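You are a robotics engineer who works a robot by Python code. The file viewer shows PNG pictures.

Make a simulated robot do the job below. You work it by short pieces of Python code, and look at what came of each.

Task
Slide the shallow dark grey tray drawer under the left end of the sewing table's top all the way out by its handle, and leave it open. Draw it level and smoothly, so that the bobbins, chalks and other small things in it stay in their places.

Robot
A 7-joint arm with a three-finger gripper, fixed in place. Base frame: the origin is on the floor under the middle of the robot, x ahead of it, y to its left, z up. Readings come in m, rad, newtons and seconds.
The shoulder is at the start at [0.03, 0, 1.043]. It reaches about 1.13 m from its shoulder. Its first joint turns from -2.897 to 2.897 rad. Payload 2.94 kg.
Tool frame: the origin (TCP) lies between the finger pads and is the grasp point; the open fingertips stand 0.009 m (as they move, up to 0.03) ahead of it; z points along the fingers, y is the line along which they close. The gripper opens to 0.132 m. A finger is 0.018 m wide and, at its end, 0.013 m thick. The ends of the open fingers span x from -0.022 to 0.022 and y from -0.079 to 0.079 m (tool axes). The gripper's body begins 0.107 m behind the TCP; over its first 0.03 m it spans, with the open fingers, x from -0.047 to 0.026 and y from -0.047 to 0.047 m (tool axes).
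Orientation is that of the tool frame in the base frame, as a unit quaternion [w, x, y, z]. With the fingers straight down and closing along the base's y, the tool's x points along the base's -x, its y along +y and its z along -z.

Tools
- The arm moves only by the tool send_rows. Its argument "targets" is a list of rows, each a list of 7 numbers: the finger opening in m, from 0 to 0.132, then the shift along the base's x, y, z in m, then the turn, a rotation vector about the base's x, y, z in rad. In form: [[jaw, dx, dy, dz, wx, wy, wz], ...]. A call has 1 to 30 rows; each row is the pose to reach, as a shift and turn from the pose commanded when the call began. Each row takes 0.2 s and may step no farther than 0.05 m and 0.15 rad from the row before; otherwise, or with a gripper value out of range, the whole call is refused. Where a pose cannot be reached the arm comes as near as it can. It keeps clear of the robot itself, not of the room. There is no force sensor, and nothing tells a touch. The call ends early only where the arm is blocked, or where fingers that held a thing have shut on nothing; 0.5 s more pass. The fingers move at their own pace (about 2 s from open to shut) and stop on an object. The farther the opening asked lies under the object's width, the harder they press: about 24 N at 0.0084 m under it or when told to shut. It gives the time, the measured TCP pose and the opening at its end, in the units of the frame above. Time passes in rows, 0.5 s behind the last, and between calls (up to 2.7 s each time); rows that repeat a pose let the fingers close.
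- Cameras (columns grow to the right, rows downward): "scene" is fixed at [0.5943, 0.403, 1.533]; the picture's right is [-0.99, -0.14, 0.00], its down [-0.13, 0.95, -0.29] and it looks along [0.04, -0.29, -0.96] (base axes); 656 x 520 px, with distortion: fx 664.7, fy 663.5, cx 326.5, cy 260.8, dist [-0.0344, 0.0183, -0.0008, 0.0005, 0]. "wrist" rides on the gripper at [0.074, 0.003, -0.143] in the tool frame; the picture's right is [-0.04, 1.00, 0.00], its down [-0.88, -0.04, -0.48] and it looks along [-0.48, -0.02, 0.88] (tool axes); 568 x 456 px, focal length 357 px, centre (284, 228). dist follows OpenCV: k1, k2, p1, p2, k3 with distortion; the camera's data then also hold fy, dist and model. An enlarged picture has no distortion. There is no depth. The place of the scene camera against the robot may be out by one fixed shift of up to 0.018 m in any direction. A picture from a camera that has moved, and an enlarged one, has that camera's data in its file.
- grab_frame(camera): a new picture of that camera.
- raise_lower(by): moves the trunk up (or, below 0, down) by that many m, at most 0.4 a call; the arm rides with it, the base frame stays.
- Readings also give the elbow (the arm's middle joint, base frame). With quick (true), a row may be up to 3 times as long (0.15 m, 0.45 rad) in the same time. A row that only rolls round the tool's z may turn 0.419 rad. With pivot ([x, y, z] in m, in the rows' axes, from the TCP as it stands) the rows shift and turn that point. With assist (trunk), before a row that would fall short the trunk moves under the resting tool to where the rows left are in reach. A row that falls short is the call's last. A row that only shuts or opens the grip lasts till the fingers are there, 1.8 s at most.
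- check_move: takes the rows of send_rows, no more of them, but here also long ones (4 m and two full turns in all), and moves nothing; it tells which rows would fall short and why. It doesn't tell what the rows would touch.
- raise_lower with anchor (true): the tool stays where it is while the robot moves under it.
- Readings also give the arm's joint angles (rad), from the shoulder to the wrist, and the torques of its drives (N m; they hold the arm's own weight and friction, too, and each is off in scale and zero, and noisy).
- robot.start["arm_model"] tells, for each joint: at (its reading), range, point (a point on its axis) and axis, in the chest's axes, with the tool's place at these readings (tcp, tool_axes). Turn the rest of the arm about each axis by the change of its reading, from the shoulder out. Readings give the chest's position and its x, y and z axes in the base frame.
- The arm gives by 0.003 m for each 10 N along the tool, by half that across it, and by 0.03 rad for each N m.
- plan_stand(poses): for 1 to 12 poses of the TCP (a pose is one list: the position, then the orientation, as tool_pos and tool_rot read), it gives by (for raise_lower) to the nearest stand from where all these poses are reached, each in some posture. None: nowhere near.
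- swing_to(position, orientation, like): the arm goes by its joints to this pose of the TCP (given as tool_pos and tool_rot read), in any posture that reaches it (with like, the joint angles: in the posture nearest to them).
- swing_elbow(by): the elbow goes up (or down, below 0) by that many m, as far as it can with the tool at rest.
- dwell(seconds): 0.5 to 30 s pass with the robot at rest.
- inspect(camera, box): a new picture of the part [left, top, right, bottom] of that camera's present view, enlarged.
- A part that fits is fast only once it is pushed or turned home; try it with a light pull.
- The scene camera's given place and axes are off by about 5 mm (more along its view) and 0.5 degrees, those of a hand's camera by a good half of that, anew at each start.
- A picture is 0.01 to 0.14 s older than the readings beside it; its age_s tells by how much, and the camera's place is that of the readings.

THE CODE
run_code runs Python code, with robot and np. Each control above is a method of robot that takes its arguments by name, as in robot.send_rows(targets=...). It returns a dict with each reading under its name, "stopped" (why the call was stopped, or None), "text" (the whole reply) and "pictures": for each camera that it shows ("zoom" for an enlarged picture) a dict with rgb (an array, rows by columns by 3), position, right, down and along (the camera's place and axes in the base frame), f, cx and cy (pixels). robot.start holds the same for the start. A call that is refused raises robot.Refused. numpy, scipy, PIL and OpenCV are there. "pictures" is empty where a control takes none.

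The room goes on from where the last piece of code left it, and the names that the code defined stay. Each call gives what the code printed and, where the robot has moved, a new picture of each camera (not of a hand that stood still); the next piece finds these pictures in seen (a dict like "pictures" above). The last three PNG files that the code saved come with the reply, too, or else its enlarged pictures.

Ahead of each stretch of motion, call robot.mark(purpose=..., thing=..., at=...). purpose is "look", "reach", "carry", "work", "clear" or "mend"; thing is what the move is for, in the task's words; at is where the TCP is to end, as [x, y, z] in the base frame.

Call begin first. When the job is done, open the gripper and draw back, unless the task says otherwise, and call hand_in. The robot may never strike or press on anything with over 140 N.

Request:
begin()

```text
The code runs in /workdir/runs/start0.
t: 0.0
tool_pos: [0.4141, 0.2913, 0.9085]
tool_rot: [0.0, 0.0, 1.0, -0.001]
grip_width: 0.1317
joint angles: [-0.649, 0.035, 0.483, 1.831, 0.0, 0.789, 0.649]
joint torques: [-0.49, -30.54, -20.49, -16.63, 0.1, 0.12, 0.05]
elbow: [0.1549, 0.092, 1.4398]
trunk travel left (down, up): [-0.107, 0.433]
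chest position: [0.003, 0.0029, 1.042]
chest axes: [[1.0, -0.0002, -0.0031], [0.0002, 1.0, -0.0029], [0.0031, 0.0029, 1.0]]
at 0 s; pictures: scene, wrist
```

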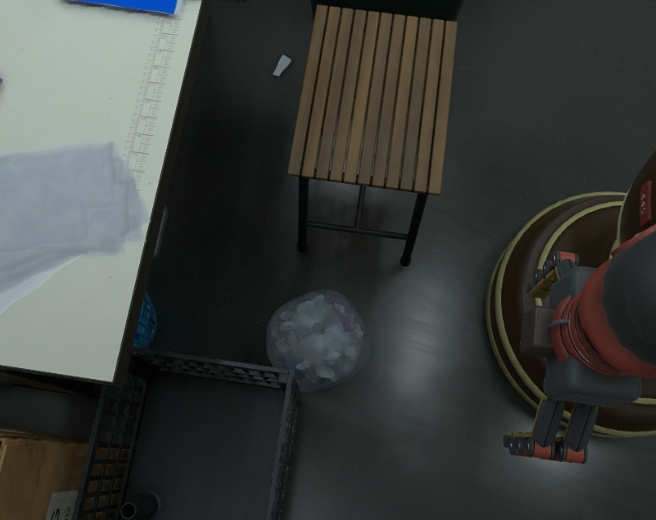

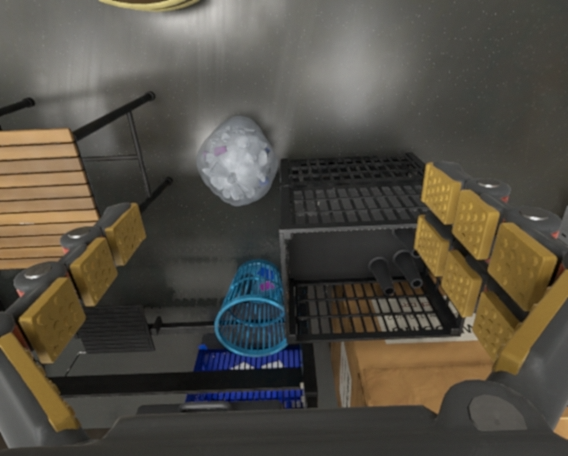

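```python
from PIL import Image
import cv2
S=robot.start
print({k:v for k,v in S.items() if k not in('pictures',)})
for n,p in S['pictures'].items():
    print(n,{k:v for k,v in p.items() if k!='rgb'})
def gam(im,g=0.5): return (255*(im/255.)**g).astype(np.uint8)
z=robot.inspect(camera='scene',box=[80,150,240,310])['pictures']['zoom']
print({k:v for k,v in z.items() if k!='rgb'}, z['rgb'].shape)
Image.fromarray(gam(z['rgb'])).save('a.png')
z2=robot.inspect(camera='wrist',box=[120,330,330,456])['pictures']['zoom']
Image.fromarray(gam(z2['rgb'],.7)).save('b.png')
Image.fromarray(gam(S['pictures']['scene']['rgb'])).resize((1312,1040),Image.LANCZOS).save('c.png')
```

```text
{'stopped': None, 'text': 't: 0.0\ntool_pos: [0.4141, 0.2913, 0.9085]\ntool_rot: [0.0, 0.0, 1.0, -0.001]\ngrip_width: 0.1317\njoint angles: [-0.649, 0.035, 0.483, 1.831, 0.0, 0.789, 0.649]\njoint torques: [-0.49, -30.54, -20.49, -16.63, 0.1, 0.12, 0.05]\nelbow: [0.1549, 0.092, 1.4398]\ntrunk travel left (down, up): [-0.107, 0.433]\nchest position: [0.003, 0.0029, 1.042]\nchest axes: [[1.0, -0.0002, -0.0031], [0.0002, 1.0, -0.0029], [0.0031, 0.0029, 1.0]]', 't': 0.0, 'tool_pos': [0.4141, 0.2913, 0.9085], 'tool_rot': [0.0, 0.0, 1.0, -0.001], 'grip_width': 0.1317, 'joint angles': [-0.649, 0.035, 0.483, 1.831, 0.0, 0.789, 0.649], 'joint torques': [-0.49, -30.54, -20.49, -16.63, 0.1, 0.12, 0.05], 'elbow': [0.1549, 0.092, 1.4398], 'trunk travel left (down, up)': [-0.107, 0.433], 'chest position': [0.003, 0.0029, 1.042], 'chest axes': [[1.0, -0.0002, -0.0031], [0.0002, 1.0, -0.0029], [0.0031, 0.0029, 1.0]], 'arm_model': {'at': [-0.64926, 0.03578, 0.48398, 1.83068, 0.00035, 0.78837, 0.64909], 'range': [[-2.86234, 2.86234], [-1.46608, 2.05949], [-0.45379, 1.65806], [0.03491, 2.56563], [-2.86234, 2.86234], [-2.00713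, 2.00713], [-3.00197, 3.00197]], 'point': [[0.0273, -0.0025, -0.1768], [0.0268, -0.003, 0.0012], [0.0324, 0.0011, 0.2246], [0.1491, 0.0896, 0.3987], [0.2474, 0.1642, 0.3359], [0.407, 0.2855, 0.1395], [0.4074, 0.2858, 0.0695]], 'axis': [[0.0031, 0.0029, -1.0], [-0.6046, 0.7966, 0.0004], [-0.6046, 0.7966, 0.0004], [-0.6046, 0.7966, 0.0004], [0.5687, 0.432, -0.6999], [-0.6044, 0.7967, 0.0007], [0.0052, 0.0048, -1.0]], 'slides': [False, False, False, False, False, False, False], 'tcp': [0.4085, 0.2868, -0.1285], 'tool_axes': [[-1.0, 0.0001, -0.0052], [0.0001, 1.0, 0.0048], [0.0052, 0.0048, -1.0]]}}
scene {'position': array([0.5943, 0.403 , 1.533 ]), 'right': array([-0.9905, -0.1375,  0.    ]), 'down': array([-0.1316,  0.9483, -0.2887]), 'along': array([ 0.0397, -0.286 , -0.9574]), 'f': 664.7, 'cx': 326.5, 'cy': 260.8, 'fy': 663.5, 'dist': array([-0.0344,  0.0183, -0.0008,  0.0005,  0.    ]), 'model': 'radial', 'age_s': 0.102}
wrist {'position': array([0.3402, 0.2949, 1.0507]), 'right': array([ 4.390e-02,  9.991e-01, -8.000e-04]), 'down': array([ 0.8792, -0.0382,  0.4748]), 'along': array([ 0.4743, -0.0215, -0.8801]), 'f': 357.4, 'cx': 284.0, 'cy': 228.0, 'age_s': 0.04}
{'position': array([0.5943, 0.403 , 1.533 ]), 'right': array([-0.9905, -0.1375,  0.    ]), 'down': array([-0.1316,  0.9483, -0.2887]), 'along': array([ 0.0397, -0.286 , -0.9574]), 'f': 2148.7, 'cx': 868.5, 'cy': 360.5, 'age_s': 0.102} (521, 656, 3)
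at 0 s; pictures: a.png, b.png, c.png
```

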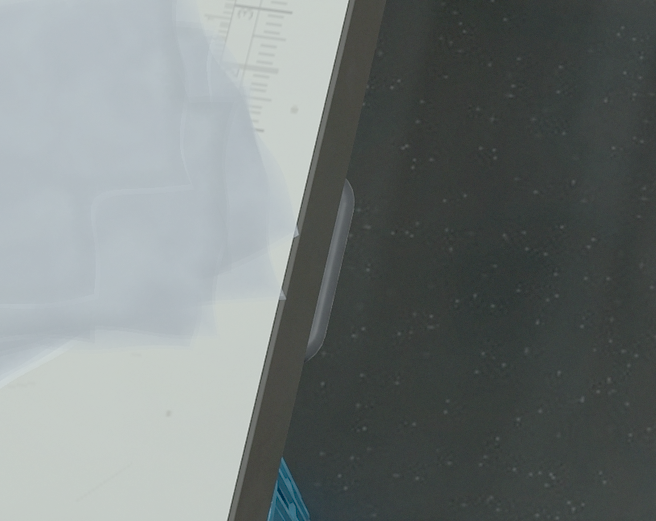

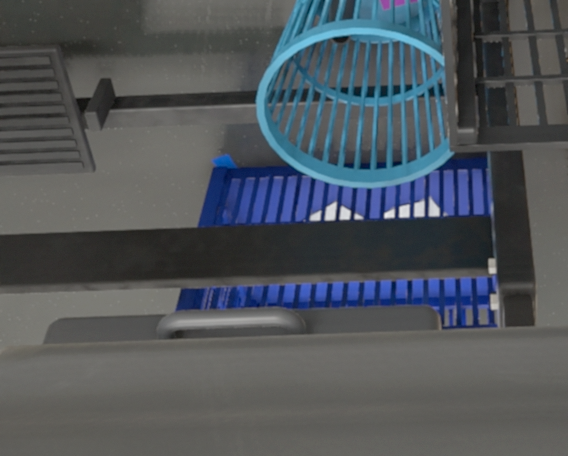

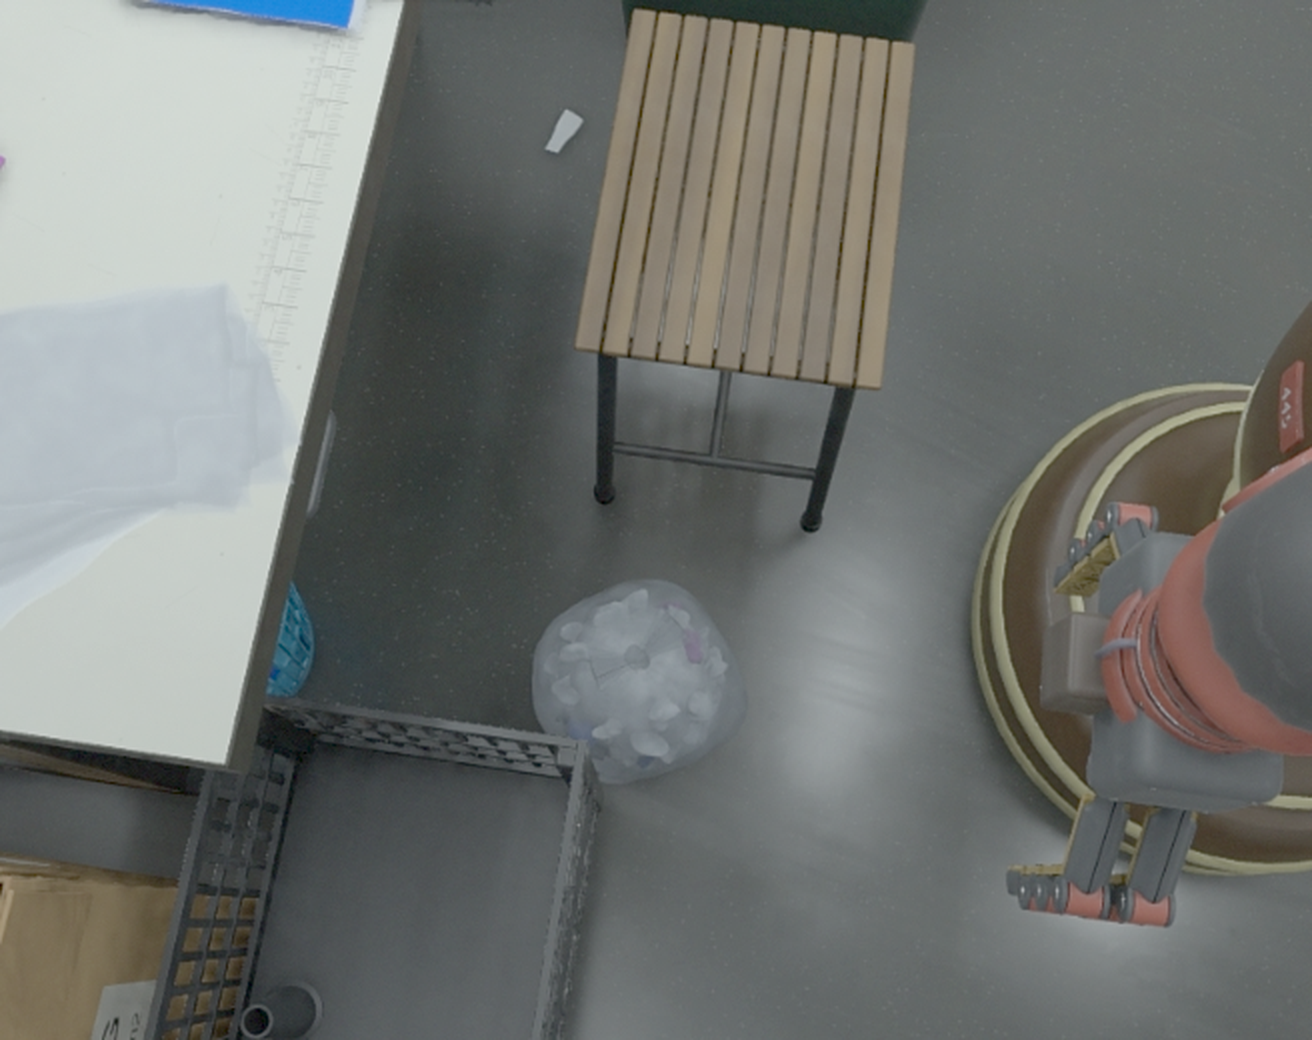

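```python
def ray(p,u,v):
    if 'dist' in p:
        K=np.array([[p['f'],0,p['cx']],[0,p['fy'],p['cy']],[0,0,1]])
        x,y=cv2.undistortPoints(np.array([[[u,v]]],float),K,np.array(p['dist'])).ravel()
    else: x,y=(u-p['cx'])/p['f'],(v-p['cy'])/p['f']
    d=np.array(p['along'])+x*np.array(p['right'])+y*np.array(p['down'])
    return np.array(p['position']),d/np.linalg.norm(d)
def tri(*rs):
    A=sum(np.eye(3)-np.outer(d,d) for o,d in rs); b=sum((np.eye(3)-np.outer(d,d))@o for o,d in rs)
    X=np.linalg.solve(A,b)
    return X.round(4),[round(float(np.linalg.norm(np.cross(X-o,d))),4) for o,d in rs]
def onz(r,z): o,d=r; return (o+d*(z-o[2])/d[2]).round(4)
def proj(p,X):
    d=np.array(X)-p['position']; w=d@p['along']
    return (p['cx']+p['f']*(d@p['right'])/w, p['cy']+p['f']*(d@p['down'])/w)
print(tri(ray(z,345,180),ray(z2,158,328)))
print(tri(ray(z,308,358),ray(z2,304,325)))
print(tri(ray(z,333,270),ray(z2,231,319)))
sc=S['pictures']['scene']; wr=S['pictures']['wrist']
for zz in (.7,.75,.8):
    print(zz,[onz(ray(sc,*q),zz) for q in [(202,0),(113,381),(0,366)]])
# crate corners
print('crate',tri(ray(sc,293,371),ray(wr,280,231)), tri(ray(sc,133,350),ray(wr,290,338)))
print('chair',tri(ray(sc,441,194),ray(wr,70,128)))
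z3=robot.inspect(camera='wrist',box=[160,380,260,430])['pictures']['zoom']
Image.fromarray(gam(z3['rgb'],.7)).save('a.png')
z4=robot.inspect(camera='scene',box=[60,300,320,520])['pictures']['zoom']
Image.fromarray(gam(z4['rgb'],.5)).save('b.png')
Image.fromarray(gam(wr['rgb'],.7)).resize((1136,912),Image.LANCZOS).save('c.png')
```

```text
(array([0.8602, 0.1013, 0.6835]), [0.0007, 0.0007])
(array([0.8577, 0.1854, 0.6868]), [0.0044, 0.0044])
(array([0.8575, 0.1429, 0.6813]), [0.0026, 0.0026])
0.7 [array([ 0.8692, -0.224 ,  0.7   ]), array([0.871 , 0.3462, 0.7   ]), array([1.0172, 0.3483, 0.7   ])]
0.75 [array([ 0.8527, -0.1863,  0.75  ]), array([0.8544, 0.3496, 0.75  ]), array([0.9919, 0.3515, 0.75  ])]
0.8 [array([ 0.8362, -0.1487,  0.8   ]), array([0.8378, 0.353 , 0.8   ]), array([0.9665, 0.3548, 0.8   ])]
crate (array([0.667 , 0.2727, 0.4556]), [0.0003, 0.0003]) (array([0.9242, 0.2801, 0.4764]), [0.002, 0.002])
chair (array([ 0.4584, -0.0656,  0.4549]), [0.002, 0.002])
at 0 s; pictures: a.png, b.png, c.png
```

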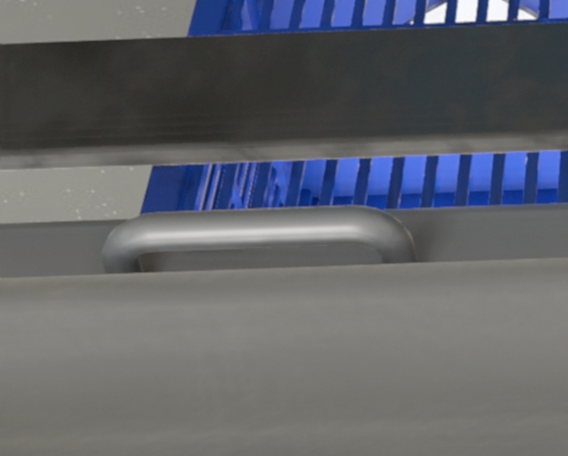

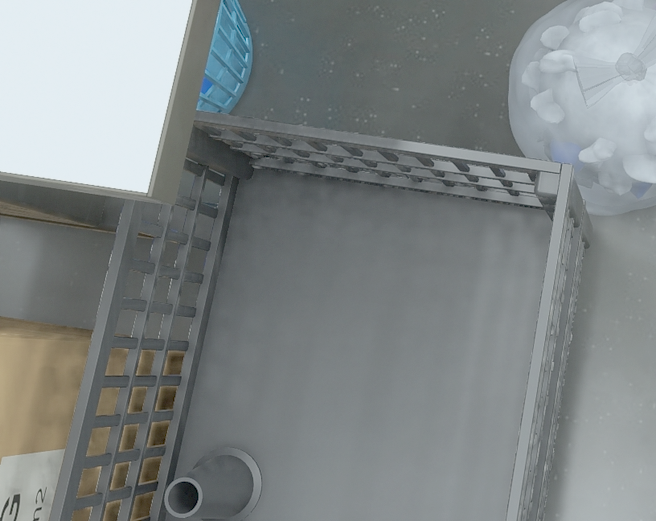

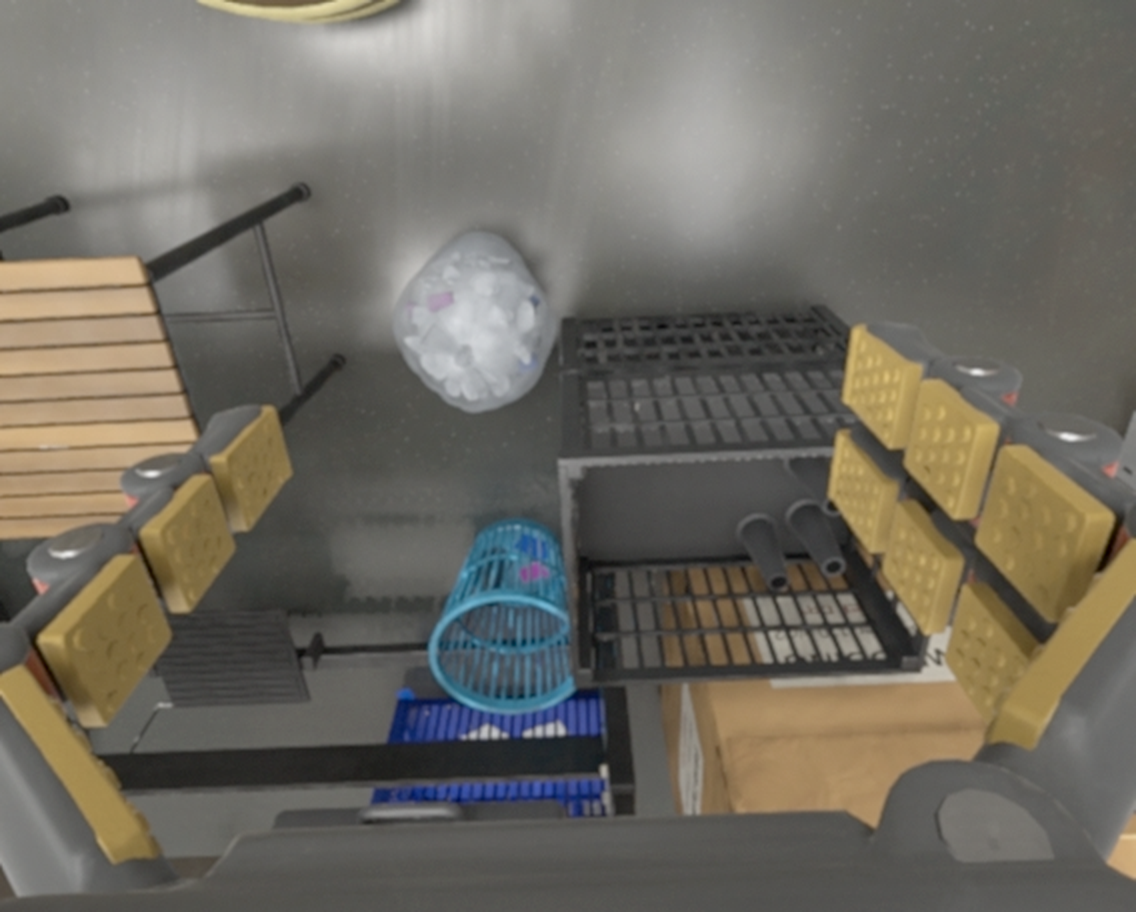

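```python
from scipy.spatial.transform import Rotation as R, Slerp
def Rq(q): return R.from_quat([q[1],q[2],q[3],q[0]])
def qR(r): x,y,z_,w=r.as_quat(); return [float(w),float(x),float(y),float(z_)]
def ori(sgn,pitch,yaw=0):
    zt=np.array([1.,0,0]); yt=np.array([0,0,sgn*1.]); xt=np.cross(yt,zt)
    return R.from_euler('z',yaw,degrees=True)*R.from_euler('y',pitch,degrees=True)*R.from_matrix(np.c_[xt,yt,zt])
P0=np.array(S['tool_pos']); R0=Rq(S['tool_rot'])
def row(j,p,r,P=None,Rr=None):
    P=P0 if P is None else P; Rr=R0 if Rr is None else Rr
    return [float(j),*map(float,np.array(p)-P),*map(float,(r*Rr.inv()).as_rotvec())]
for sgn in (1,-1):
  for pitch in (0,10,20):
    r=ori(sgn,pitch)
    pts=[(0.72,.143,.69),(.84,.143,.683),(.7,.143,.683),(.6,.143,.683),(.55,.143,.683),(.5,.143,.683),(.45,.143,.683)]
    try:
        print(sgn,pitch,robot.check_move(targets=[row(.04,p,r) for p in pts])['text'])
    except robot.Refused as e: print('ref',e)
    print('   stand',robot.plan_stand(poses=[list(p)+qR(r) for p in pts])['text'])
```

```text
1 0 would fall short: row 1, 2, 3, 4, 5, 6, 7 (row 1: joint 3 at its end (1 is at the shoulder); short by 0.228 m and 1.187 rad; another posture of the arm reaches the last pose; with assist the robot looks for a place from which the rows are in reach)
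   stand by: 0.0
1 10 would fall short: row 1, 2, 3, 4, 5, 6, 7 (row 1: joint 3 at its end (1 is at the shoulder); short by 0.217 m and 1.065 rad; another posture of the arm reaches the last pose; with assist the robot looks for a place from which the rows are in reach)
   stand by: 0.0
1 20 would fall short: row 1, 2, 3, 4, 5, 6, 7 (row 1: joint 3 at its end (1 is at the shoulder); short by 0.192 m and 0.89 rad; another posture of the arm reaches the last pose; with assist the robot looks for a place from which the rows are in reach)
   stand by: 0.0
-1 0 every row is in reach
   stand by: 0.0
-1 10 every row is in reach
   stand by: 0.0
-1 20 every row is in reach
   stand by: 0.0
at 0 s; pictures: scene, wrist
```

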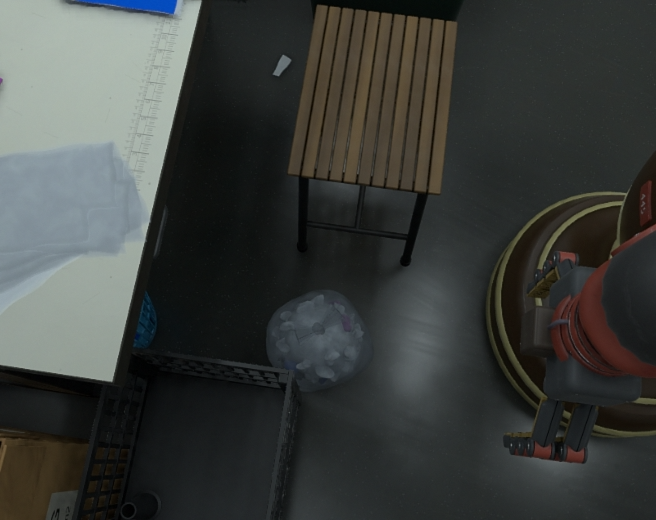

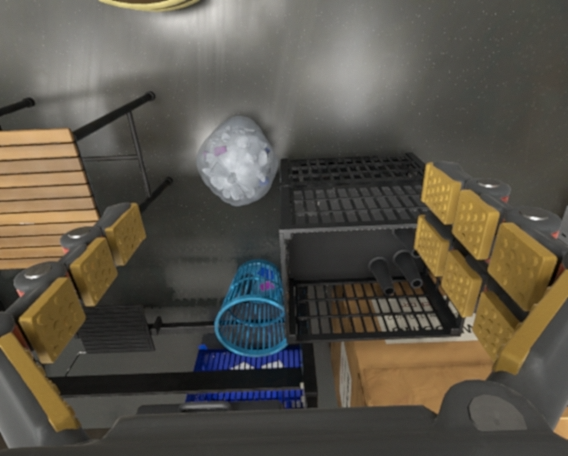

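```python
M=S['arm_model']; CH=np.array(S['chest position']); CA=np.array(S['chest axes']).T
def fk(q,ch=CH):
    Rm=np.eye(3); t=np.zeros(3); pts=[];axs=[]
    for i in range(7):
        a=np.array(M['axis'][i]);a/=np.linalg.norm(a); p=np.array(M['point'][i])
        pts.append(ch+CA@(Rm@p+t)); axs.append(CA@Rm@a)
        Ri=R.from_rotvec(a*(q[i]-M['at'][i])).as_matrix()
        t=t+Rm@(p-Ri@p); Rm=Rm@Ri
    return ch+CA@(Rm@np.array(M['tcp'])+t), R.from_matrix(CA@Rm@np.array(M['tool_axes']).T), np.array(pts),np.array(axs)
def jac(q,ch=CH):
    p,r,pts,axs=fk(q,ch); return np.r_[np.cross(axs,p-pts).T,axs.T]
lo,hi=np.array(M['range']).T
def ik(q,p,r):
    q=np.array(q,float)
    for _ in range(100):
        pp,rr,_,_=fk(q); e=np.r_[p-pp,(r*rr.inv()).as_rotvec()]
        J=jac(q); q=np.clip(q+J.T@np.linalg.solve(J@J.T+1e-3*np.eye(6),e)*.5,lo,hi)
    return q,np.linalg.norm(e)
q0=S['joint angles']; print(fk(q0)[0])
Rg=ori(-1,0); Pp=np.array([.74,.143,.685])
print(np.linalg.norm((Rg*R0.inv()).as_rotvec()))
def prof(n,a=.25):
    t=(np.arange(n)+.5)/n; v=np.minimum(1,np.minimum(t,1-t)/a); v=np.sin(v*np.pi/2); return np.cumsum(v)/v.sum()
sl=Slerp([0,1],R.concatenate([R0,Rg]))
q=q0; rows=[]
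for s in prof(22):
    p=P0+(Pp-P0)*s; r=sl(min(s,1)); q,e=ik(q,p,r); rows.append(row(.1317+(.045-.1317)*s,p,r))
    print(p.round(3),q.round(2),round(e,4),fk(q)[2][5].round(2))
for x in (.84,.7,.6,.55,.5):
    q,e=ik(q,np.array([x,.143,.683]),Rg); print(x,q.round(2),round(e,4),fk(q)[2][3].round(2))
print(robot.check_move(targets=rows+[row(.045,(x,.143,.683),Rg) for x in (.84,.7,.6,.5,.45)])['text'])
```

```text
[0.41136377 0.28916129 0.91213264]
2.093240787396325
[0.417 0.29  0.907] [-0.65  0.05  0.49  1.82 -0.02  0.79  0.66] 0.0 [0.41 0.29 1.17]
[0.424 0.287 0.902] [-0.66  0.06  0.49  1.81 -0.08  0.77  0.68] 0.0 [0.41 0.3  1.17]
[0.436 0.281 0.893] [-0.67  0.08  0.5   1.8  -0.17  0.75  0.71] 0.0 [0.41 0.3  1.16]
[0.451 0.274 0.883] [-0.68  0.1   0.52  1.79 -0.29  0.72  0.76] 0.0 [0.41 0.31 1.15]
[0.469 0.267 0.871] [-0.69  0.11  0.54  1.78 -0.45  0.7   0.83] 0.0 [0.41 0.31 1.13]
[0.487 0.258 0.859] [-0.7   0.13  0.58  1.76 -0.62  0.68  0.92] 0.0 [0.41 0.32 1.11]
[0.505 0.25  0.846] [-0.71  0.15  0.63  1.74 -0.8   0.67  1.02] 0.0 [0.4  0.32 1.08]
[0.523 0.242 0.834] [-0.71  0.16  0.69  1.71 -0.99  0.67  1.12] 0.0 [0.4  0.32 1.06]
[0.541 0.234 0.822] [-0.71  0.17  0.75  1.68 -1.18  0.68  1.22] 0.0 [0.4  0.32 1.03]
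[0.559 0.225 0.809] [-0.71  0.18  0.83  1.64 -1.36  0.71  1.32] 0.0 [0.4  0.31 1.  ]
[0.577 0.217 0.797] [-0.69  0.2   0.9   1.6  -1.54  0.75  1.41] 0.0 [0.4  0.31 0.98]
[0.595 0.209 0.784] [-0.68  0.22  0.96  1.55 -1.71  0.81  1.48] 0.0 [0.4  0.3  0.94]
[0.613 0.201 0.772] [-0.66  0.26  1.02  1.5  -1.86  0.87  1.54] 0.0 [0.4  0.29 0.91]
[0.631 0.192 0.76 ] [-0.63  0.31  1.07  1.45 -2.01  0.94  1.58] 0.0 [0.41 0.27 0.88]
[0.649 0.184 0.747] [-0.59  0.36  1.11  1.39 -2.15  1.02  1.61] 0.0 [0.41 0.25 0.85]
[0.667 0.176 0.735] [-0.55  0.43  1.14  1.33 -2.29  1.11  1.62] 0.0 [0.42 0.24 0.81]
[0.686 0.168 0.722] [-0.5   0.5   1.16  1.26 -2.42  1.19  1.61] 0.0 [0.43 0.22 0.78]
[0.703 0.16  0.71 ] [-0.44  0.58  1.17  1.19 -2.55  1.27  1.59] 0.0 [0.44 0.19 0.75]
[0.718 0.153 0.7  ] [-0.39  0.66  1.18  1.13 -2.66  1.33  1.57] 0.0 [0.45 0.17 0.72]
[0.73  0.148 0.692] [-0.35  0.72  1.17  1.07 -2.75  1.37  1.54] 0.0 [0.46 0.16 0.7 ]
[0.737 0.144 0.687] [-0.32  0.76  1.16  1.04 -2.8   1.39  1.52] 0.0 [0.47 0.15 0.69]
[0.74  0.143 0.685] [-0.31  0.78  1.16  1.03 -2.82  1.4   1.52] 0.0 [0.47 0.14 0.69]
0.84 [-0.26  0.95  1.    0.83 -2.86  1.22  1.47] 0.004 [0.39 0.1  1.05]
0.7 [-0.34  0.72  1.23  1.08 -2.8   1.47  1.53] 0.0 [0.35 0.11 1.09]
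0.6 [-0.44  0.62  1.36  1.22 -2.7   1.63  1.6 ] 0.0 [0.32 0.14 1.1 ]
0.55 [-0.52  0.58  1.42  1.28 -2.62  1.7   1.64] 0.0 [0.3  0.15 1.1 ]
0.5 [-0.62  0.56  1.48  1.33 -2.51  1.75  1.7 ] 0.0 [0.27 0.17 1.09]
every row is in reach
at 0 s; pictures: scene, wrist
```

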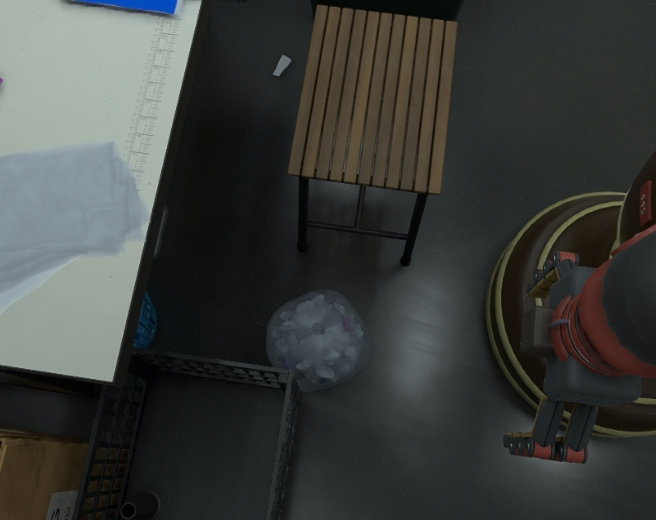

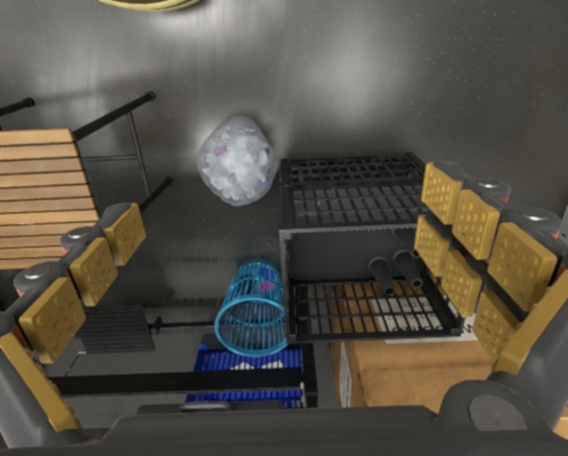

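```python
Rg=ori(-1,0,-2); Pp=np.array([.755,.144,.685])
sl=Slerp([0,1],R.concatenate([R0,Rg]))
rows=[row(.1317+(.042-.1317)*s,P0+(Pp-P0)*s,sl(min(s,1))) for s in prof(20)]
c=robot.check_move(targets=rows+[row(.042,(x,.143,.683),Rg) for x in (.85,.7,.6,.5,.45)])['text']; print(c)
if c.startswith('every'):
    robot.mark(purpose='reach',thing='handle of the tray drawer',at=list(map(float,Pp)))
    r1=robot.send_rows(targets=rows); print(r1['text'])
    Pc=Pp.copy(); Rc=Rg
```

```text
every row is in reach
t: 5.2
tool_pos: [0.7546, 0.1447, 0.6846]
tool_rot: [0.489, -0.492, 0.51, -0.508]
grip_width: 0.0433
joint angles: [-0.323, 0.782, 1.14, 1.016, -2.775, 1.379, 1.499]
joint torques: [-1.01, -46.22, -18.83, -10.21, -0.09, 1.94, -0.02]
elbow: [0.3669, 0.1123, 1.0861]
joints allow a turn about the tool's z of: [1.571, -4.538]
trunk travel left (down, up): [-0.107, 0.433]
chest position: [0.006, 0.0031, 1.0422]
chest axes: [[1.0, 0.0, -0.0052], [0.0, 1.0, -0.0023], [0.0052, 0.0023, 1.0]]
at 5 s; pictures: scene, wrist
```

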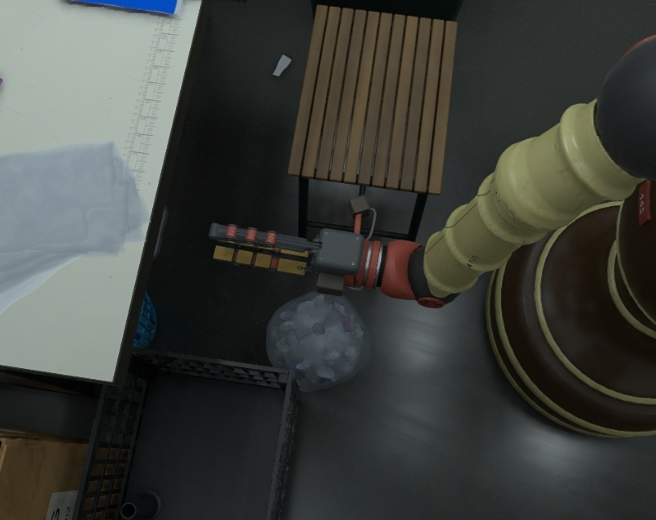

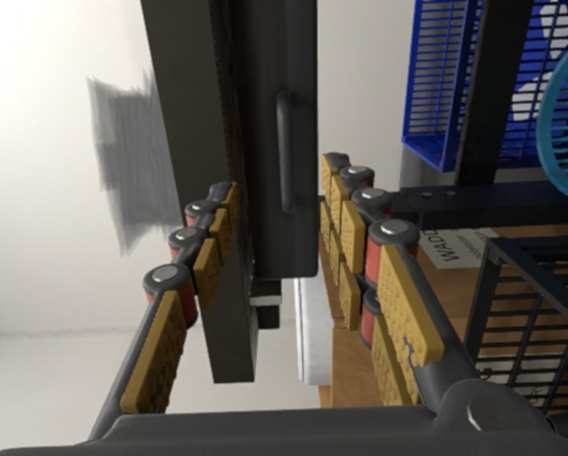

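```python
w1=seen['wrist']; print({k:v for k,v in w1.items() if k!='rgb'})
z5=robot.inspect(camera='wrist',box=[200,75,380,225])['pictures']['zoom']
Image.fromarray(gam(z5['rgb'],.55)).resize((1136,912),Image.LANCZOS).save('a.png')
z6=robot.inspect(camera='scene',box=[130,180,270,290])['pictures']['zoom']
Image.fromarray(gam(z6['rgb'],.5)).resize((1312,1040),Image.LANCZOS).save('b.png')
Image.fromarray(gam(w1['rgb'],.55)).resize((1136,912),Image.LANCZOS).save('c.png')
print(z5['rgb'].shape,z6['rgb'].shape)
```

```text
{'position': array([0.6084, 0.0753, 0.6812]), 'right': array([-0.0049,  0.044 , -0.9991]), 'down': array([-0.4441,  0.8951,  0.0416]), 'along': array([0.896 , 0.4438, 0.0151]), 'f': 357.4, 'cx': 284.0, 'cy': 228.0, 'age_s': 0.031}
(456, 568, 3) (521, 656, 3)
at 5 s; pictures: a.png, b.png, c.png
```

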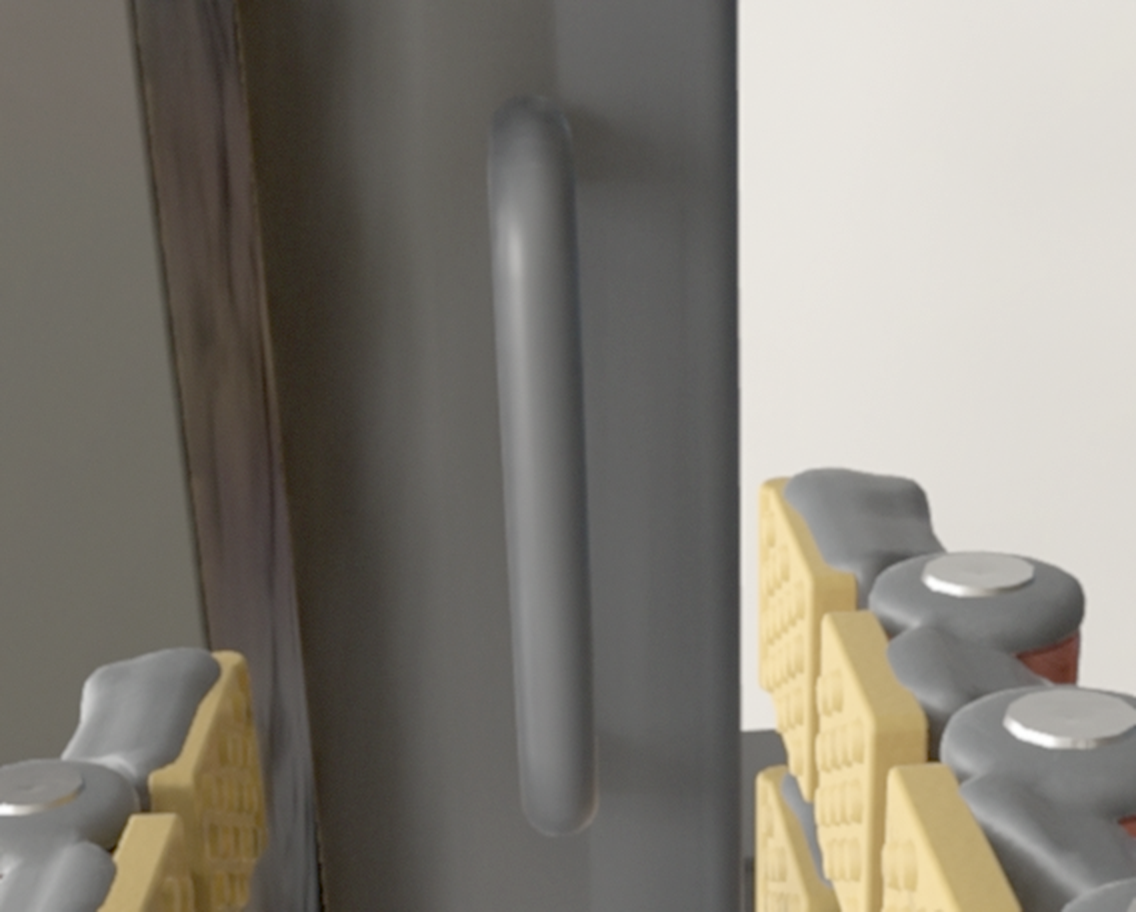

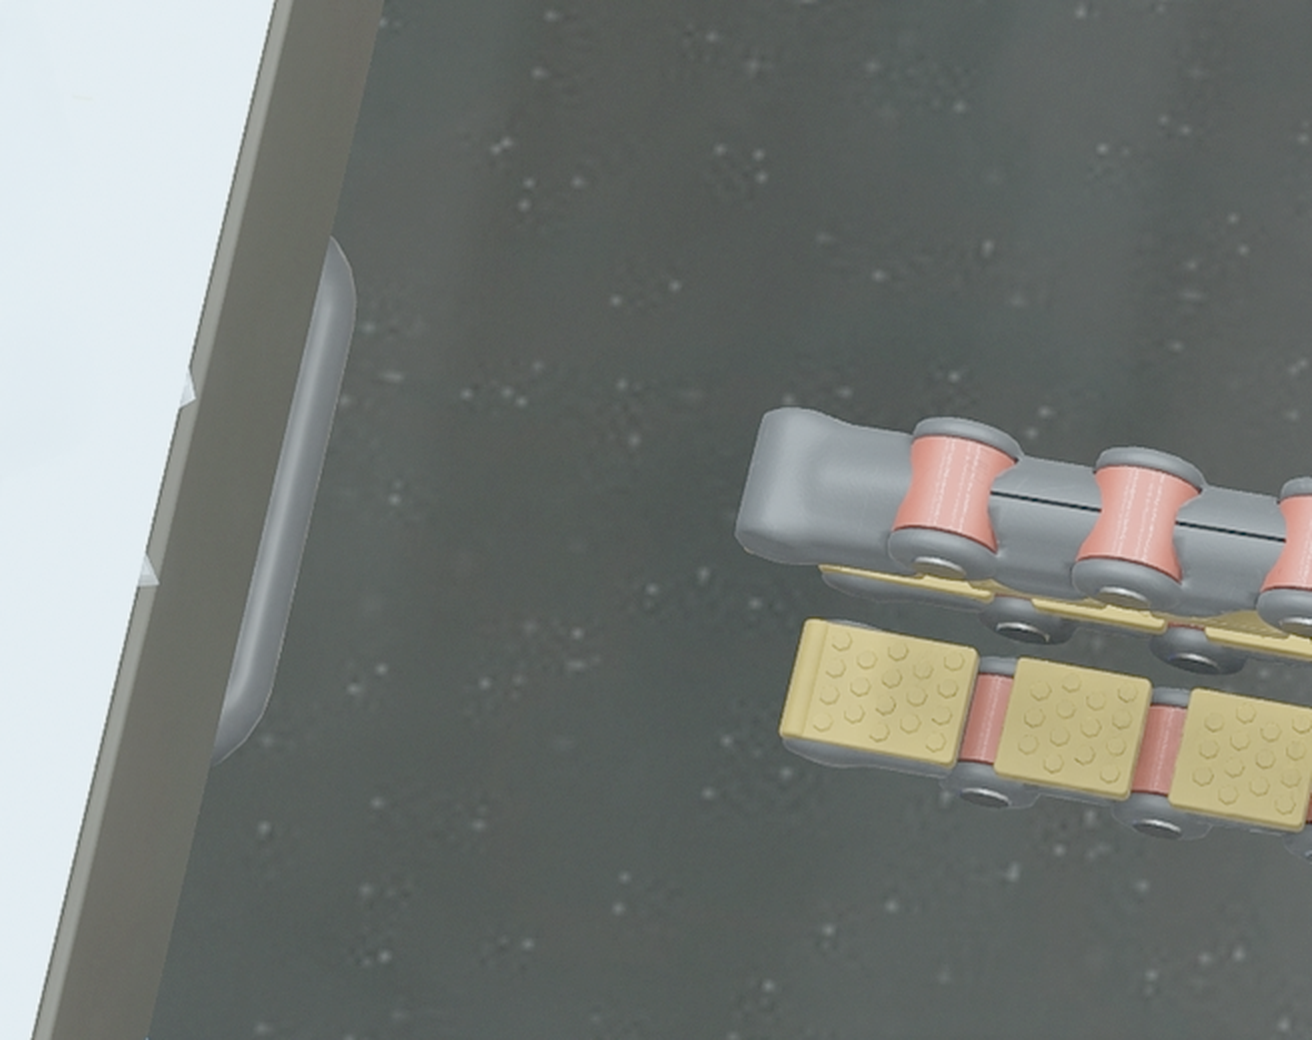

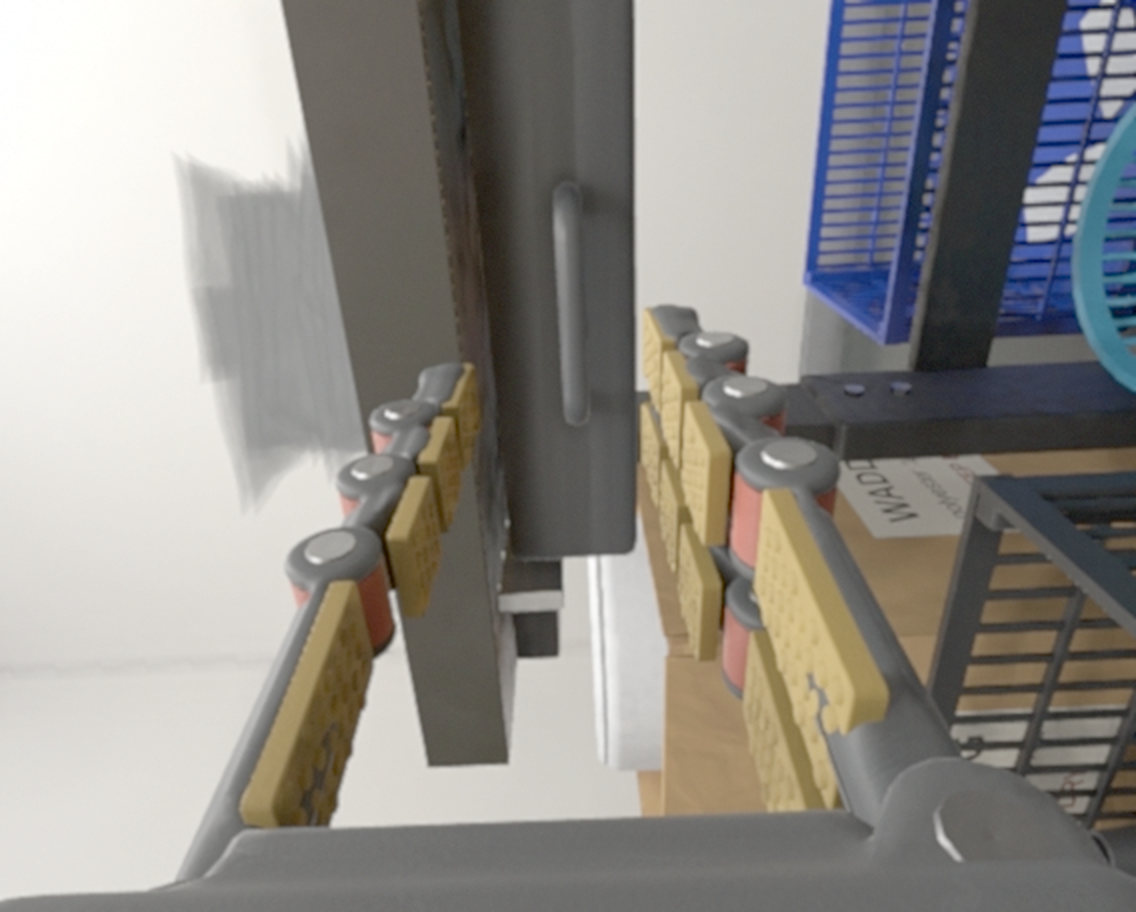

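```python
def onx(r,x): o,d=r; return (o+d*(x-o[0])/d[0]).round(4)
print('ends',tri(ray(z5,530/2,97/2),ray(z3,102,262)),tri(ray(z5,560/2,835/2),ray(z3,413,245)))
print('mid',tri(ray(z5,545/2,490/2),ray(z3,258,229)), tri(ray(z5,545/2,490/2),ray(z6,292/2,500/2)))
print('front corner',tri(ray(w1,317,276),ray(z2,439,307)))
print('front other corner',onz(ray(z2,48,320),.66), onz(ray(z2,60,318),.66), onz(ray(z2,425,306),.66))
print('table corner top',tri(ray(w1,214,383),ray(sc,113,381)),'bottom',tri(ray(w1,254,381),ray(sc,124,386)))
print('tips scene', onz(ray(z6,808/2,620/2),.663),onz(ray(z6,781/2,735/2),.663),'pad rear',onz(ray(z6,978/2,650/2),.663),onz(ray(z6,955/2,765/2),.663),'upper',onz(ray(z6,750/2,475/2),.715))
print('tips wrist', tri(ray(z5,760/2,775/2),ray(z6,808/2,620/2)))
Rt=Rq(r1['tool_rot']); Pt=np.array(r1['tool_pos'])
def ontool(r,ax,val):
    o,d=r; o=Rt.inv().apply(o-Pt); d=Rt.inv().apply(d); return (o+d*(val-o[ax])/d[ax]).round(4)
print(ontool(ray(z5,765/2,482/2),0,.022),ontool(ray(z5,240/2,655/2),0,.009),ontool(ray(z5,820/2,575/2),0,.022))
print('bar scene',[onz(ray(z6,u/2,v/2),.684) for u,v in [(356,305),(272,690),(333,237),(213,765),(292,500)]])
print('edge low',[onz(ray(z6,u/2,v/2),.725) for u,v in [(384,0),(147,1040)]])
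for x in (.85,):
    print([onx(ray(w1,u/2,v/2),x) for u,v in [(284,0),(428,765),(420,0),(508,762)]])
print([onx(ray(w1,u/2,v/2),.885) for u,v in [(634,0),(636,540),(460,0),(512,550)]])
print([onx(ray(z5,u/2,v/2),.858) for u,v in [(492,200),(577,200),(520,780),(596,780)]])
```

```text
ends (array([0.8686, 0.0995, 0.6814]), [0.0004, 0.0004]) (array([0.8651, 0.1888, 0.6813]), [0.0001, 0.0001])
mid (array([0.8596, 0.1437, 0.6803]), [0.0017, 0.0017]) (array([0.8574, 0.1409, 0.6816]), [0.0007, 0.0007])
front corner (array([0.8881, 0.2668, 0.6561]), [0.0016, 0.0016])
front other corner [0.8826 0.0221 0.66  ] [0.881  0.0301 0.66  ] [0.8792 0.2594 0.66  ]
table corner top (array([0.849 , 0.3523, 0.7595]), [0.0029, 0.0029]) bottom (array([0.8482, 0.3526, 0.7211]), [0.0015, 0.0015])
tips scene [0.7841 0.1423 0.663 ] [0.7847 0.1604 0.663 ] pad rear [0.7584 0.1435 0.663 ] [0.7586 0.1614 0.663 ] upper [0.7847 0.1381 0.715 ]
tips wrist (array([0.7826, 0.1451, 0.6647]), [0.0024, 0.0024])
[0.022  0.021  0.0281] [ 0.009  -0.0231  0.0284] [0.022  0.0227 0.0053]
bar scene [array([0.854, 0.11 , 0.684]), array([0.8538, 0.1696, 0.684 ]), array([0.8595, 0.1   , 0.684 ]), array([0.8598, 0.1818, 0.684 ]), array([0.857 , 0.1409, 0.684 ])]
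edge low [array([0.847 , 0.0784, 0.725 ]), array([0.8475, 0.2315, 0.725 ])]
[array([0.85  , 0.0457, 0.76  ]), array([0.85  , 0.357 , 0.7596]), array([0.85  , 0.0474, 0.7212]), array([0.85  , 0.3569, 0.7211])]
[array([0.885 , 0.0464, 0.6569]), array([0.885 , 0.2567, 0.6566]), array([0.885 , 0.0439, 0.7139]), array([0.885 , 0.2595, 0.7138])]
[array([0.858 , 0.1093, 0.6858]), array([0.858 , 0.1097, 0.6765]), array([0.858 , 0.1781, 0.6859]), array([0.858 , 0.1785, 0.6765])]
at 5 s; pictures: none, as the robot has not moved
```

```python
Pg=np.array([.846,.1435,.681])
rows=[row(.026,Pc+(Pg-Pc)*s,Rg,Pc,Rc) for s in prof(9,.4)]
c=robot.check_move(targets=rows)['text']; print(c)
if c.startswith('every'):
    robot.mark(purpose='reach',thing='handle of the tray drawer',at=list(map(float,Pg)))
    r2=robot.send_rows(targets=rows); print(r2['text']); Pc=Pg.copy()
    z7=robot.inspect(camera='wrist',box=[170,60,400,300])['pictures']['zoom']
    Image.fromarray(gam(z7['rgb'],.55)).resize((1136,912),Image.LANCZOS).save('a.png')
    z8=robot.inspect(camera='scene',box=[110,180,250,290])['pictures']['zoom']
    Image.fromarray(gam(z8['rgb'],.5)).save('b.png')
```

```text
every row is in reach
t: 7.4
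tool_pos: [0.8448, 0.1424, 0.6819]
tool_rot: [0.489, -0.493, 0.511, -0.508]
grip_width: 0.0261
joint angles: [-0.271, 0.941, 0.984, 0.848, -2.813, 1.22, 1.456]
joint torques: [-0.57, -52.79, -20.96, -13.25, -0.4, 2.06, 0.05]
elbow: [0.3918, 0.1028, 1.0591]
joints allow a turn about the tool's z of: [1.571, -4.363]
trunk travel left (down, up): [-0.107, 0.433]
chest position: [0.006, 0.003, 1.0425]
chest axes: [[1.0, 0.0, -0.006], [0.0, 1.0, -0.0023], [0.006, 0.0023, 1.0]]
at 7 s; pictures: scene, wrist, a.png, b.png
```

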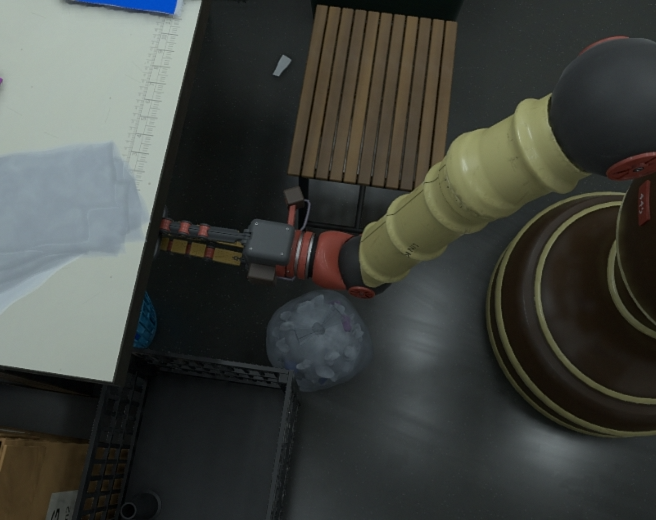

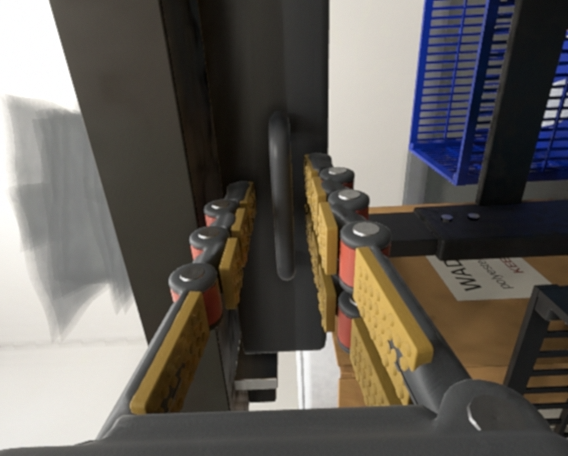

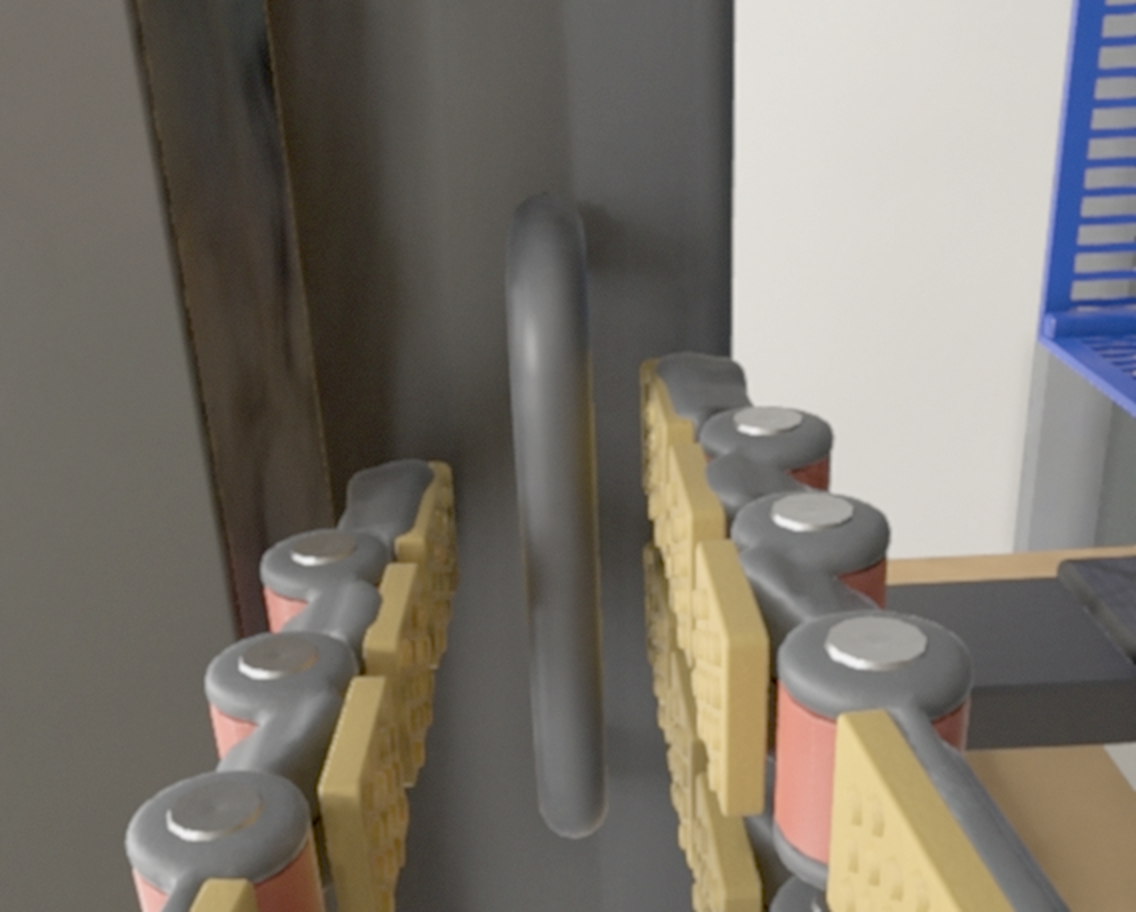

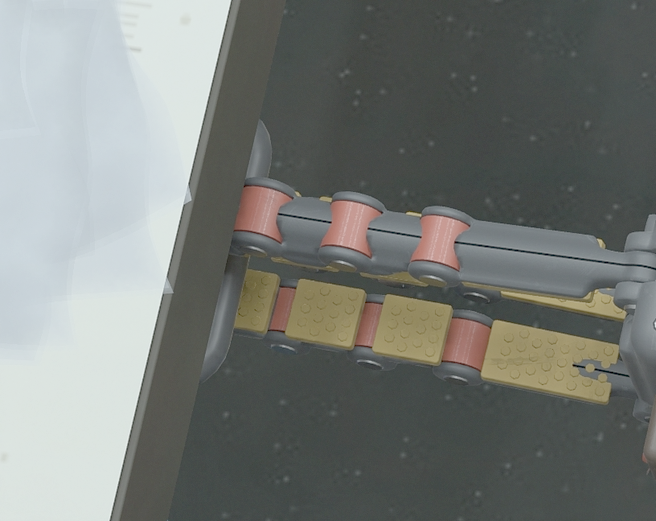

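```python
r3=robot.send_rows(targets=[[0,0,0,0,0,0,0]]); print(r3['text'])
z9=robot.inspect(camera='wrist',box=[170,60,400,300])['pictures']['zoom']
Image.fromarray(gam(z9['rgb'],.55)).resize((1136,912),Image.LANCZOS).save('a.png')
```

```text
t: 9.3
tool_pos: [0.8435, 0.1431, 0.68]
tool_rot: [0.488, -0.493, 0.511, -0.507]
grip_width: 0.0095
joint angles: [-0.272, 0.937, 0.988, 0.85, -2.813, 1.222, 1.457]
joint torques: [1.17, -63.31, -27.05, -19.22, 0.03, 4.22, -0.1]
elbow: [0.391, 0.1013, 1.0594]
joints allow a turn about the tool's z of: [1.571, -4.363]
trunk travel left (down, up): [-0.107, 0.433]
chest position: [0.0069, 0.0029, 1.0424]
chest axes: [[1.0, 0.0, -0.0073], [0.0, 1.0, -0.0026], [0.0073, 0.0026, 1.0]]
at 9 s; pictures: scene, wrist, a.png
```

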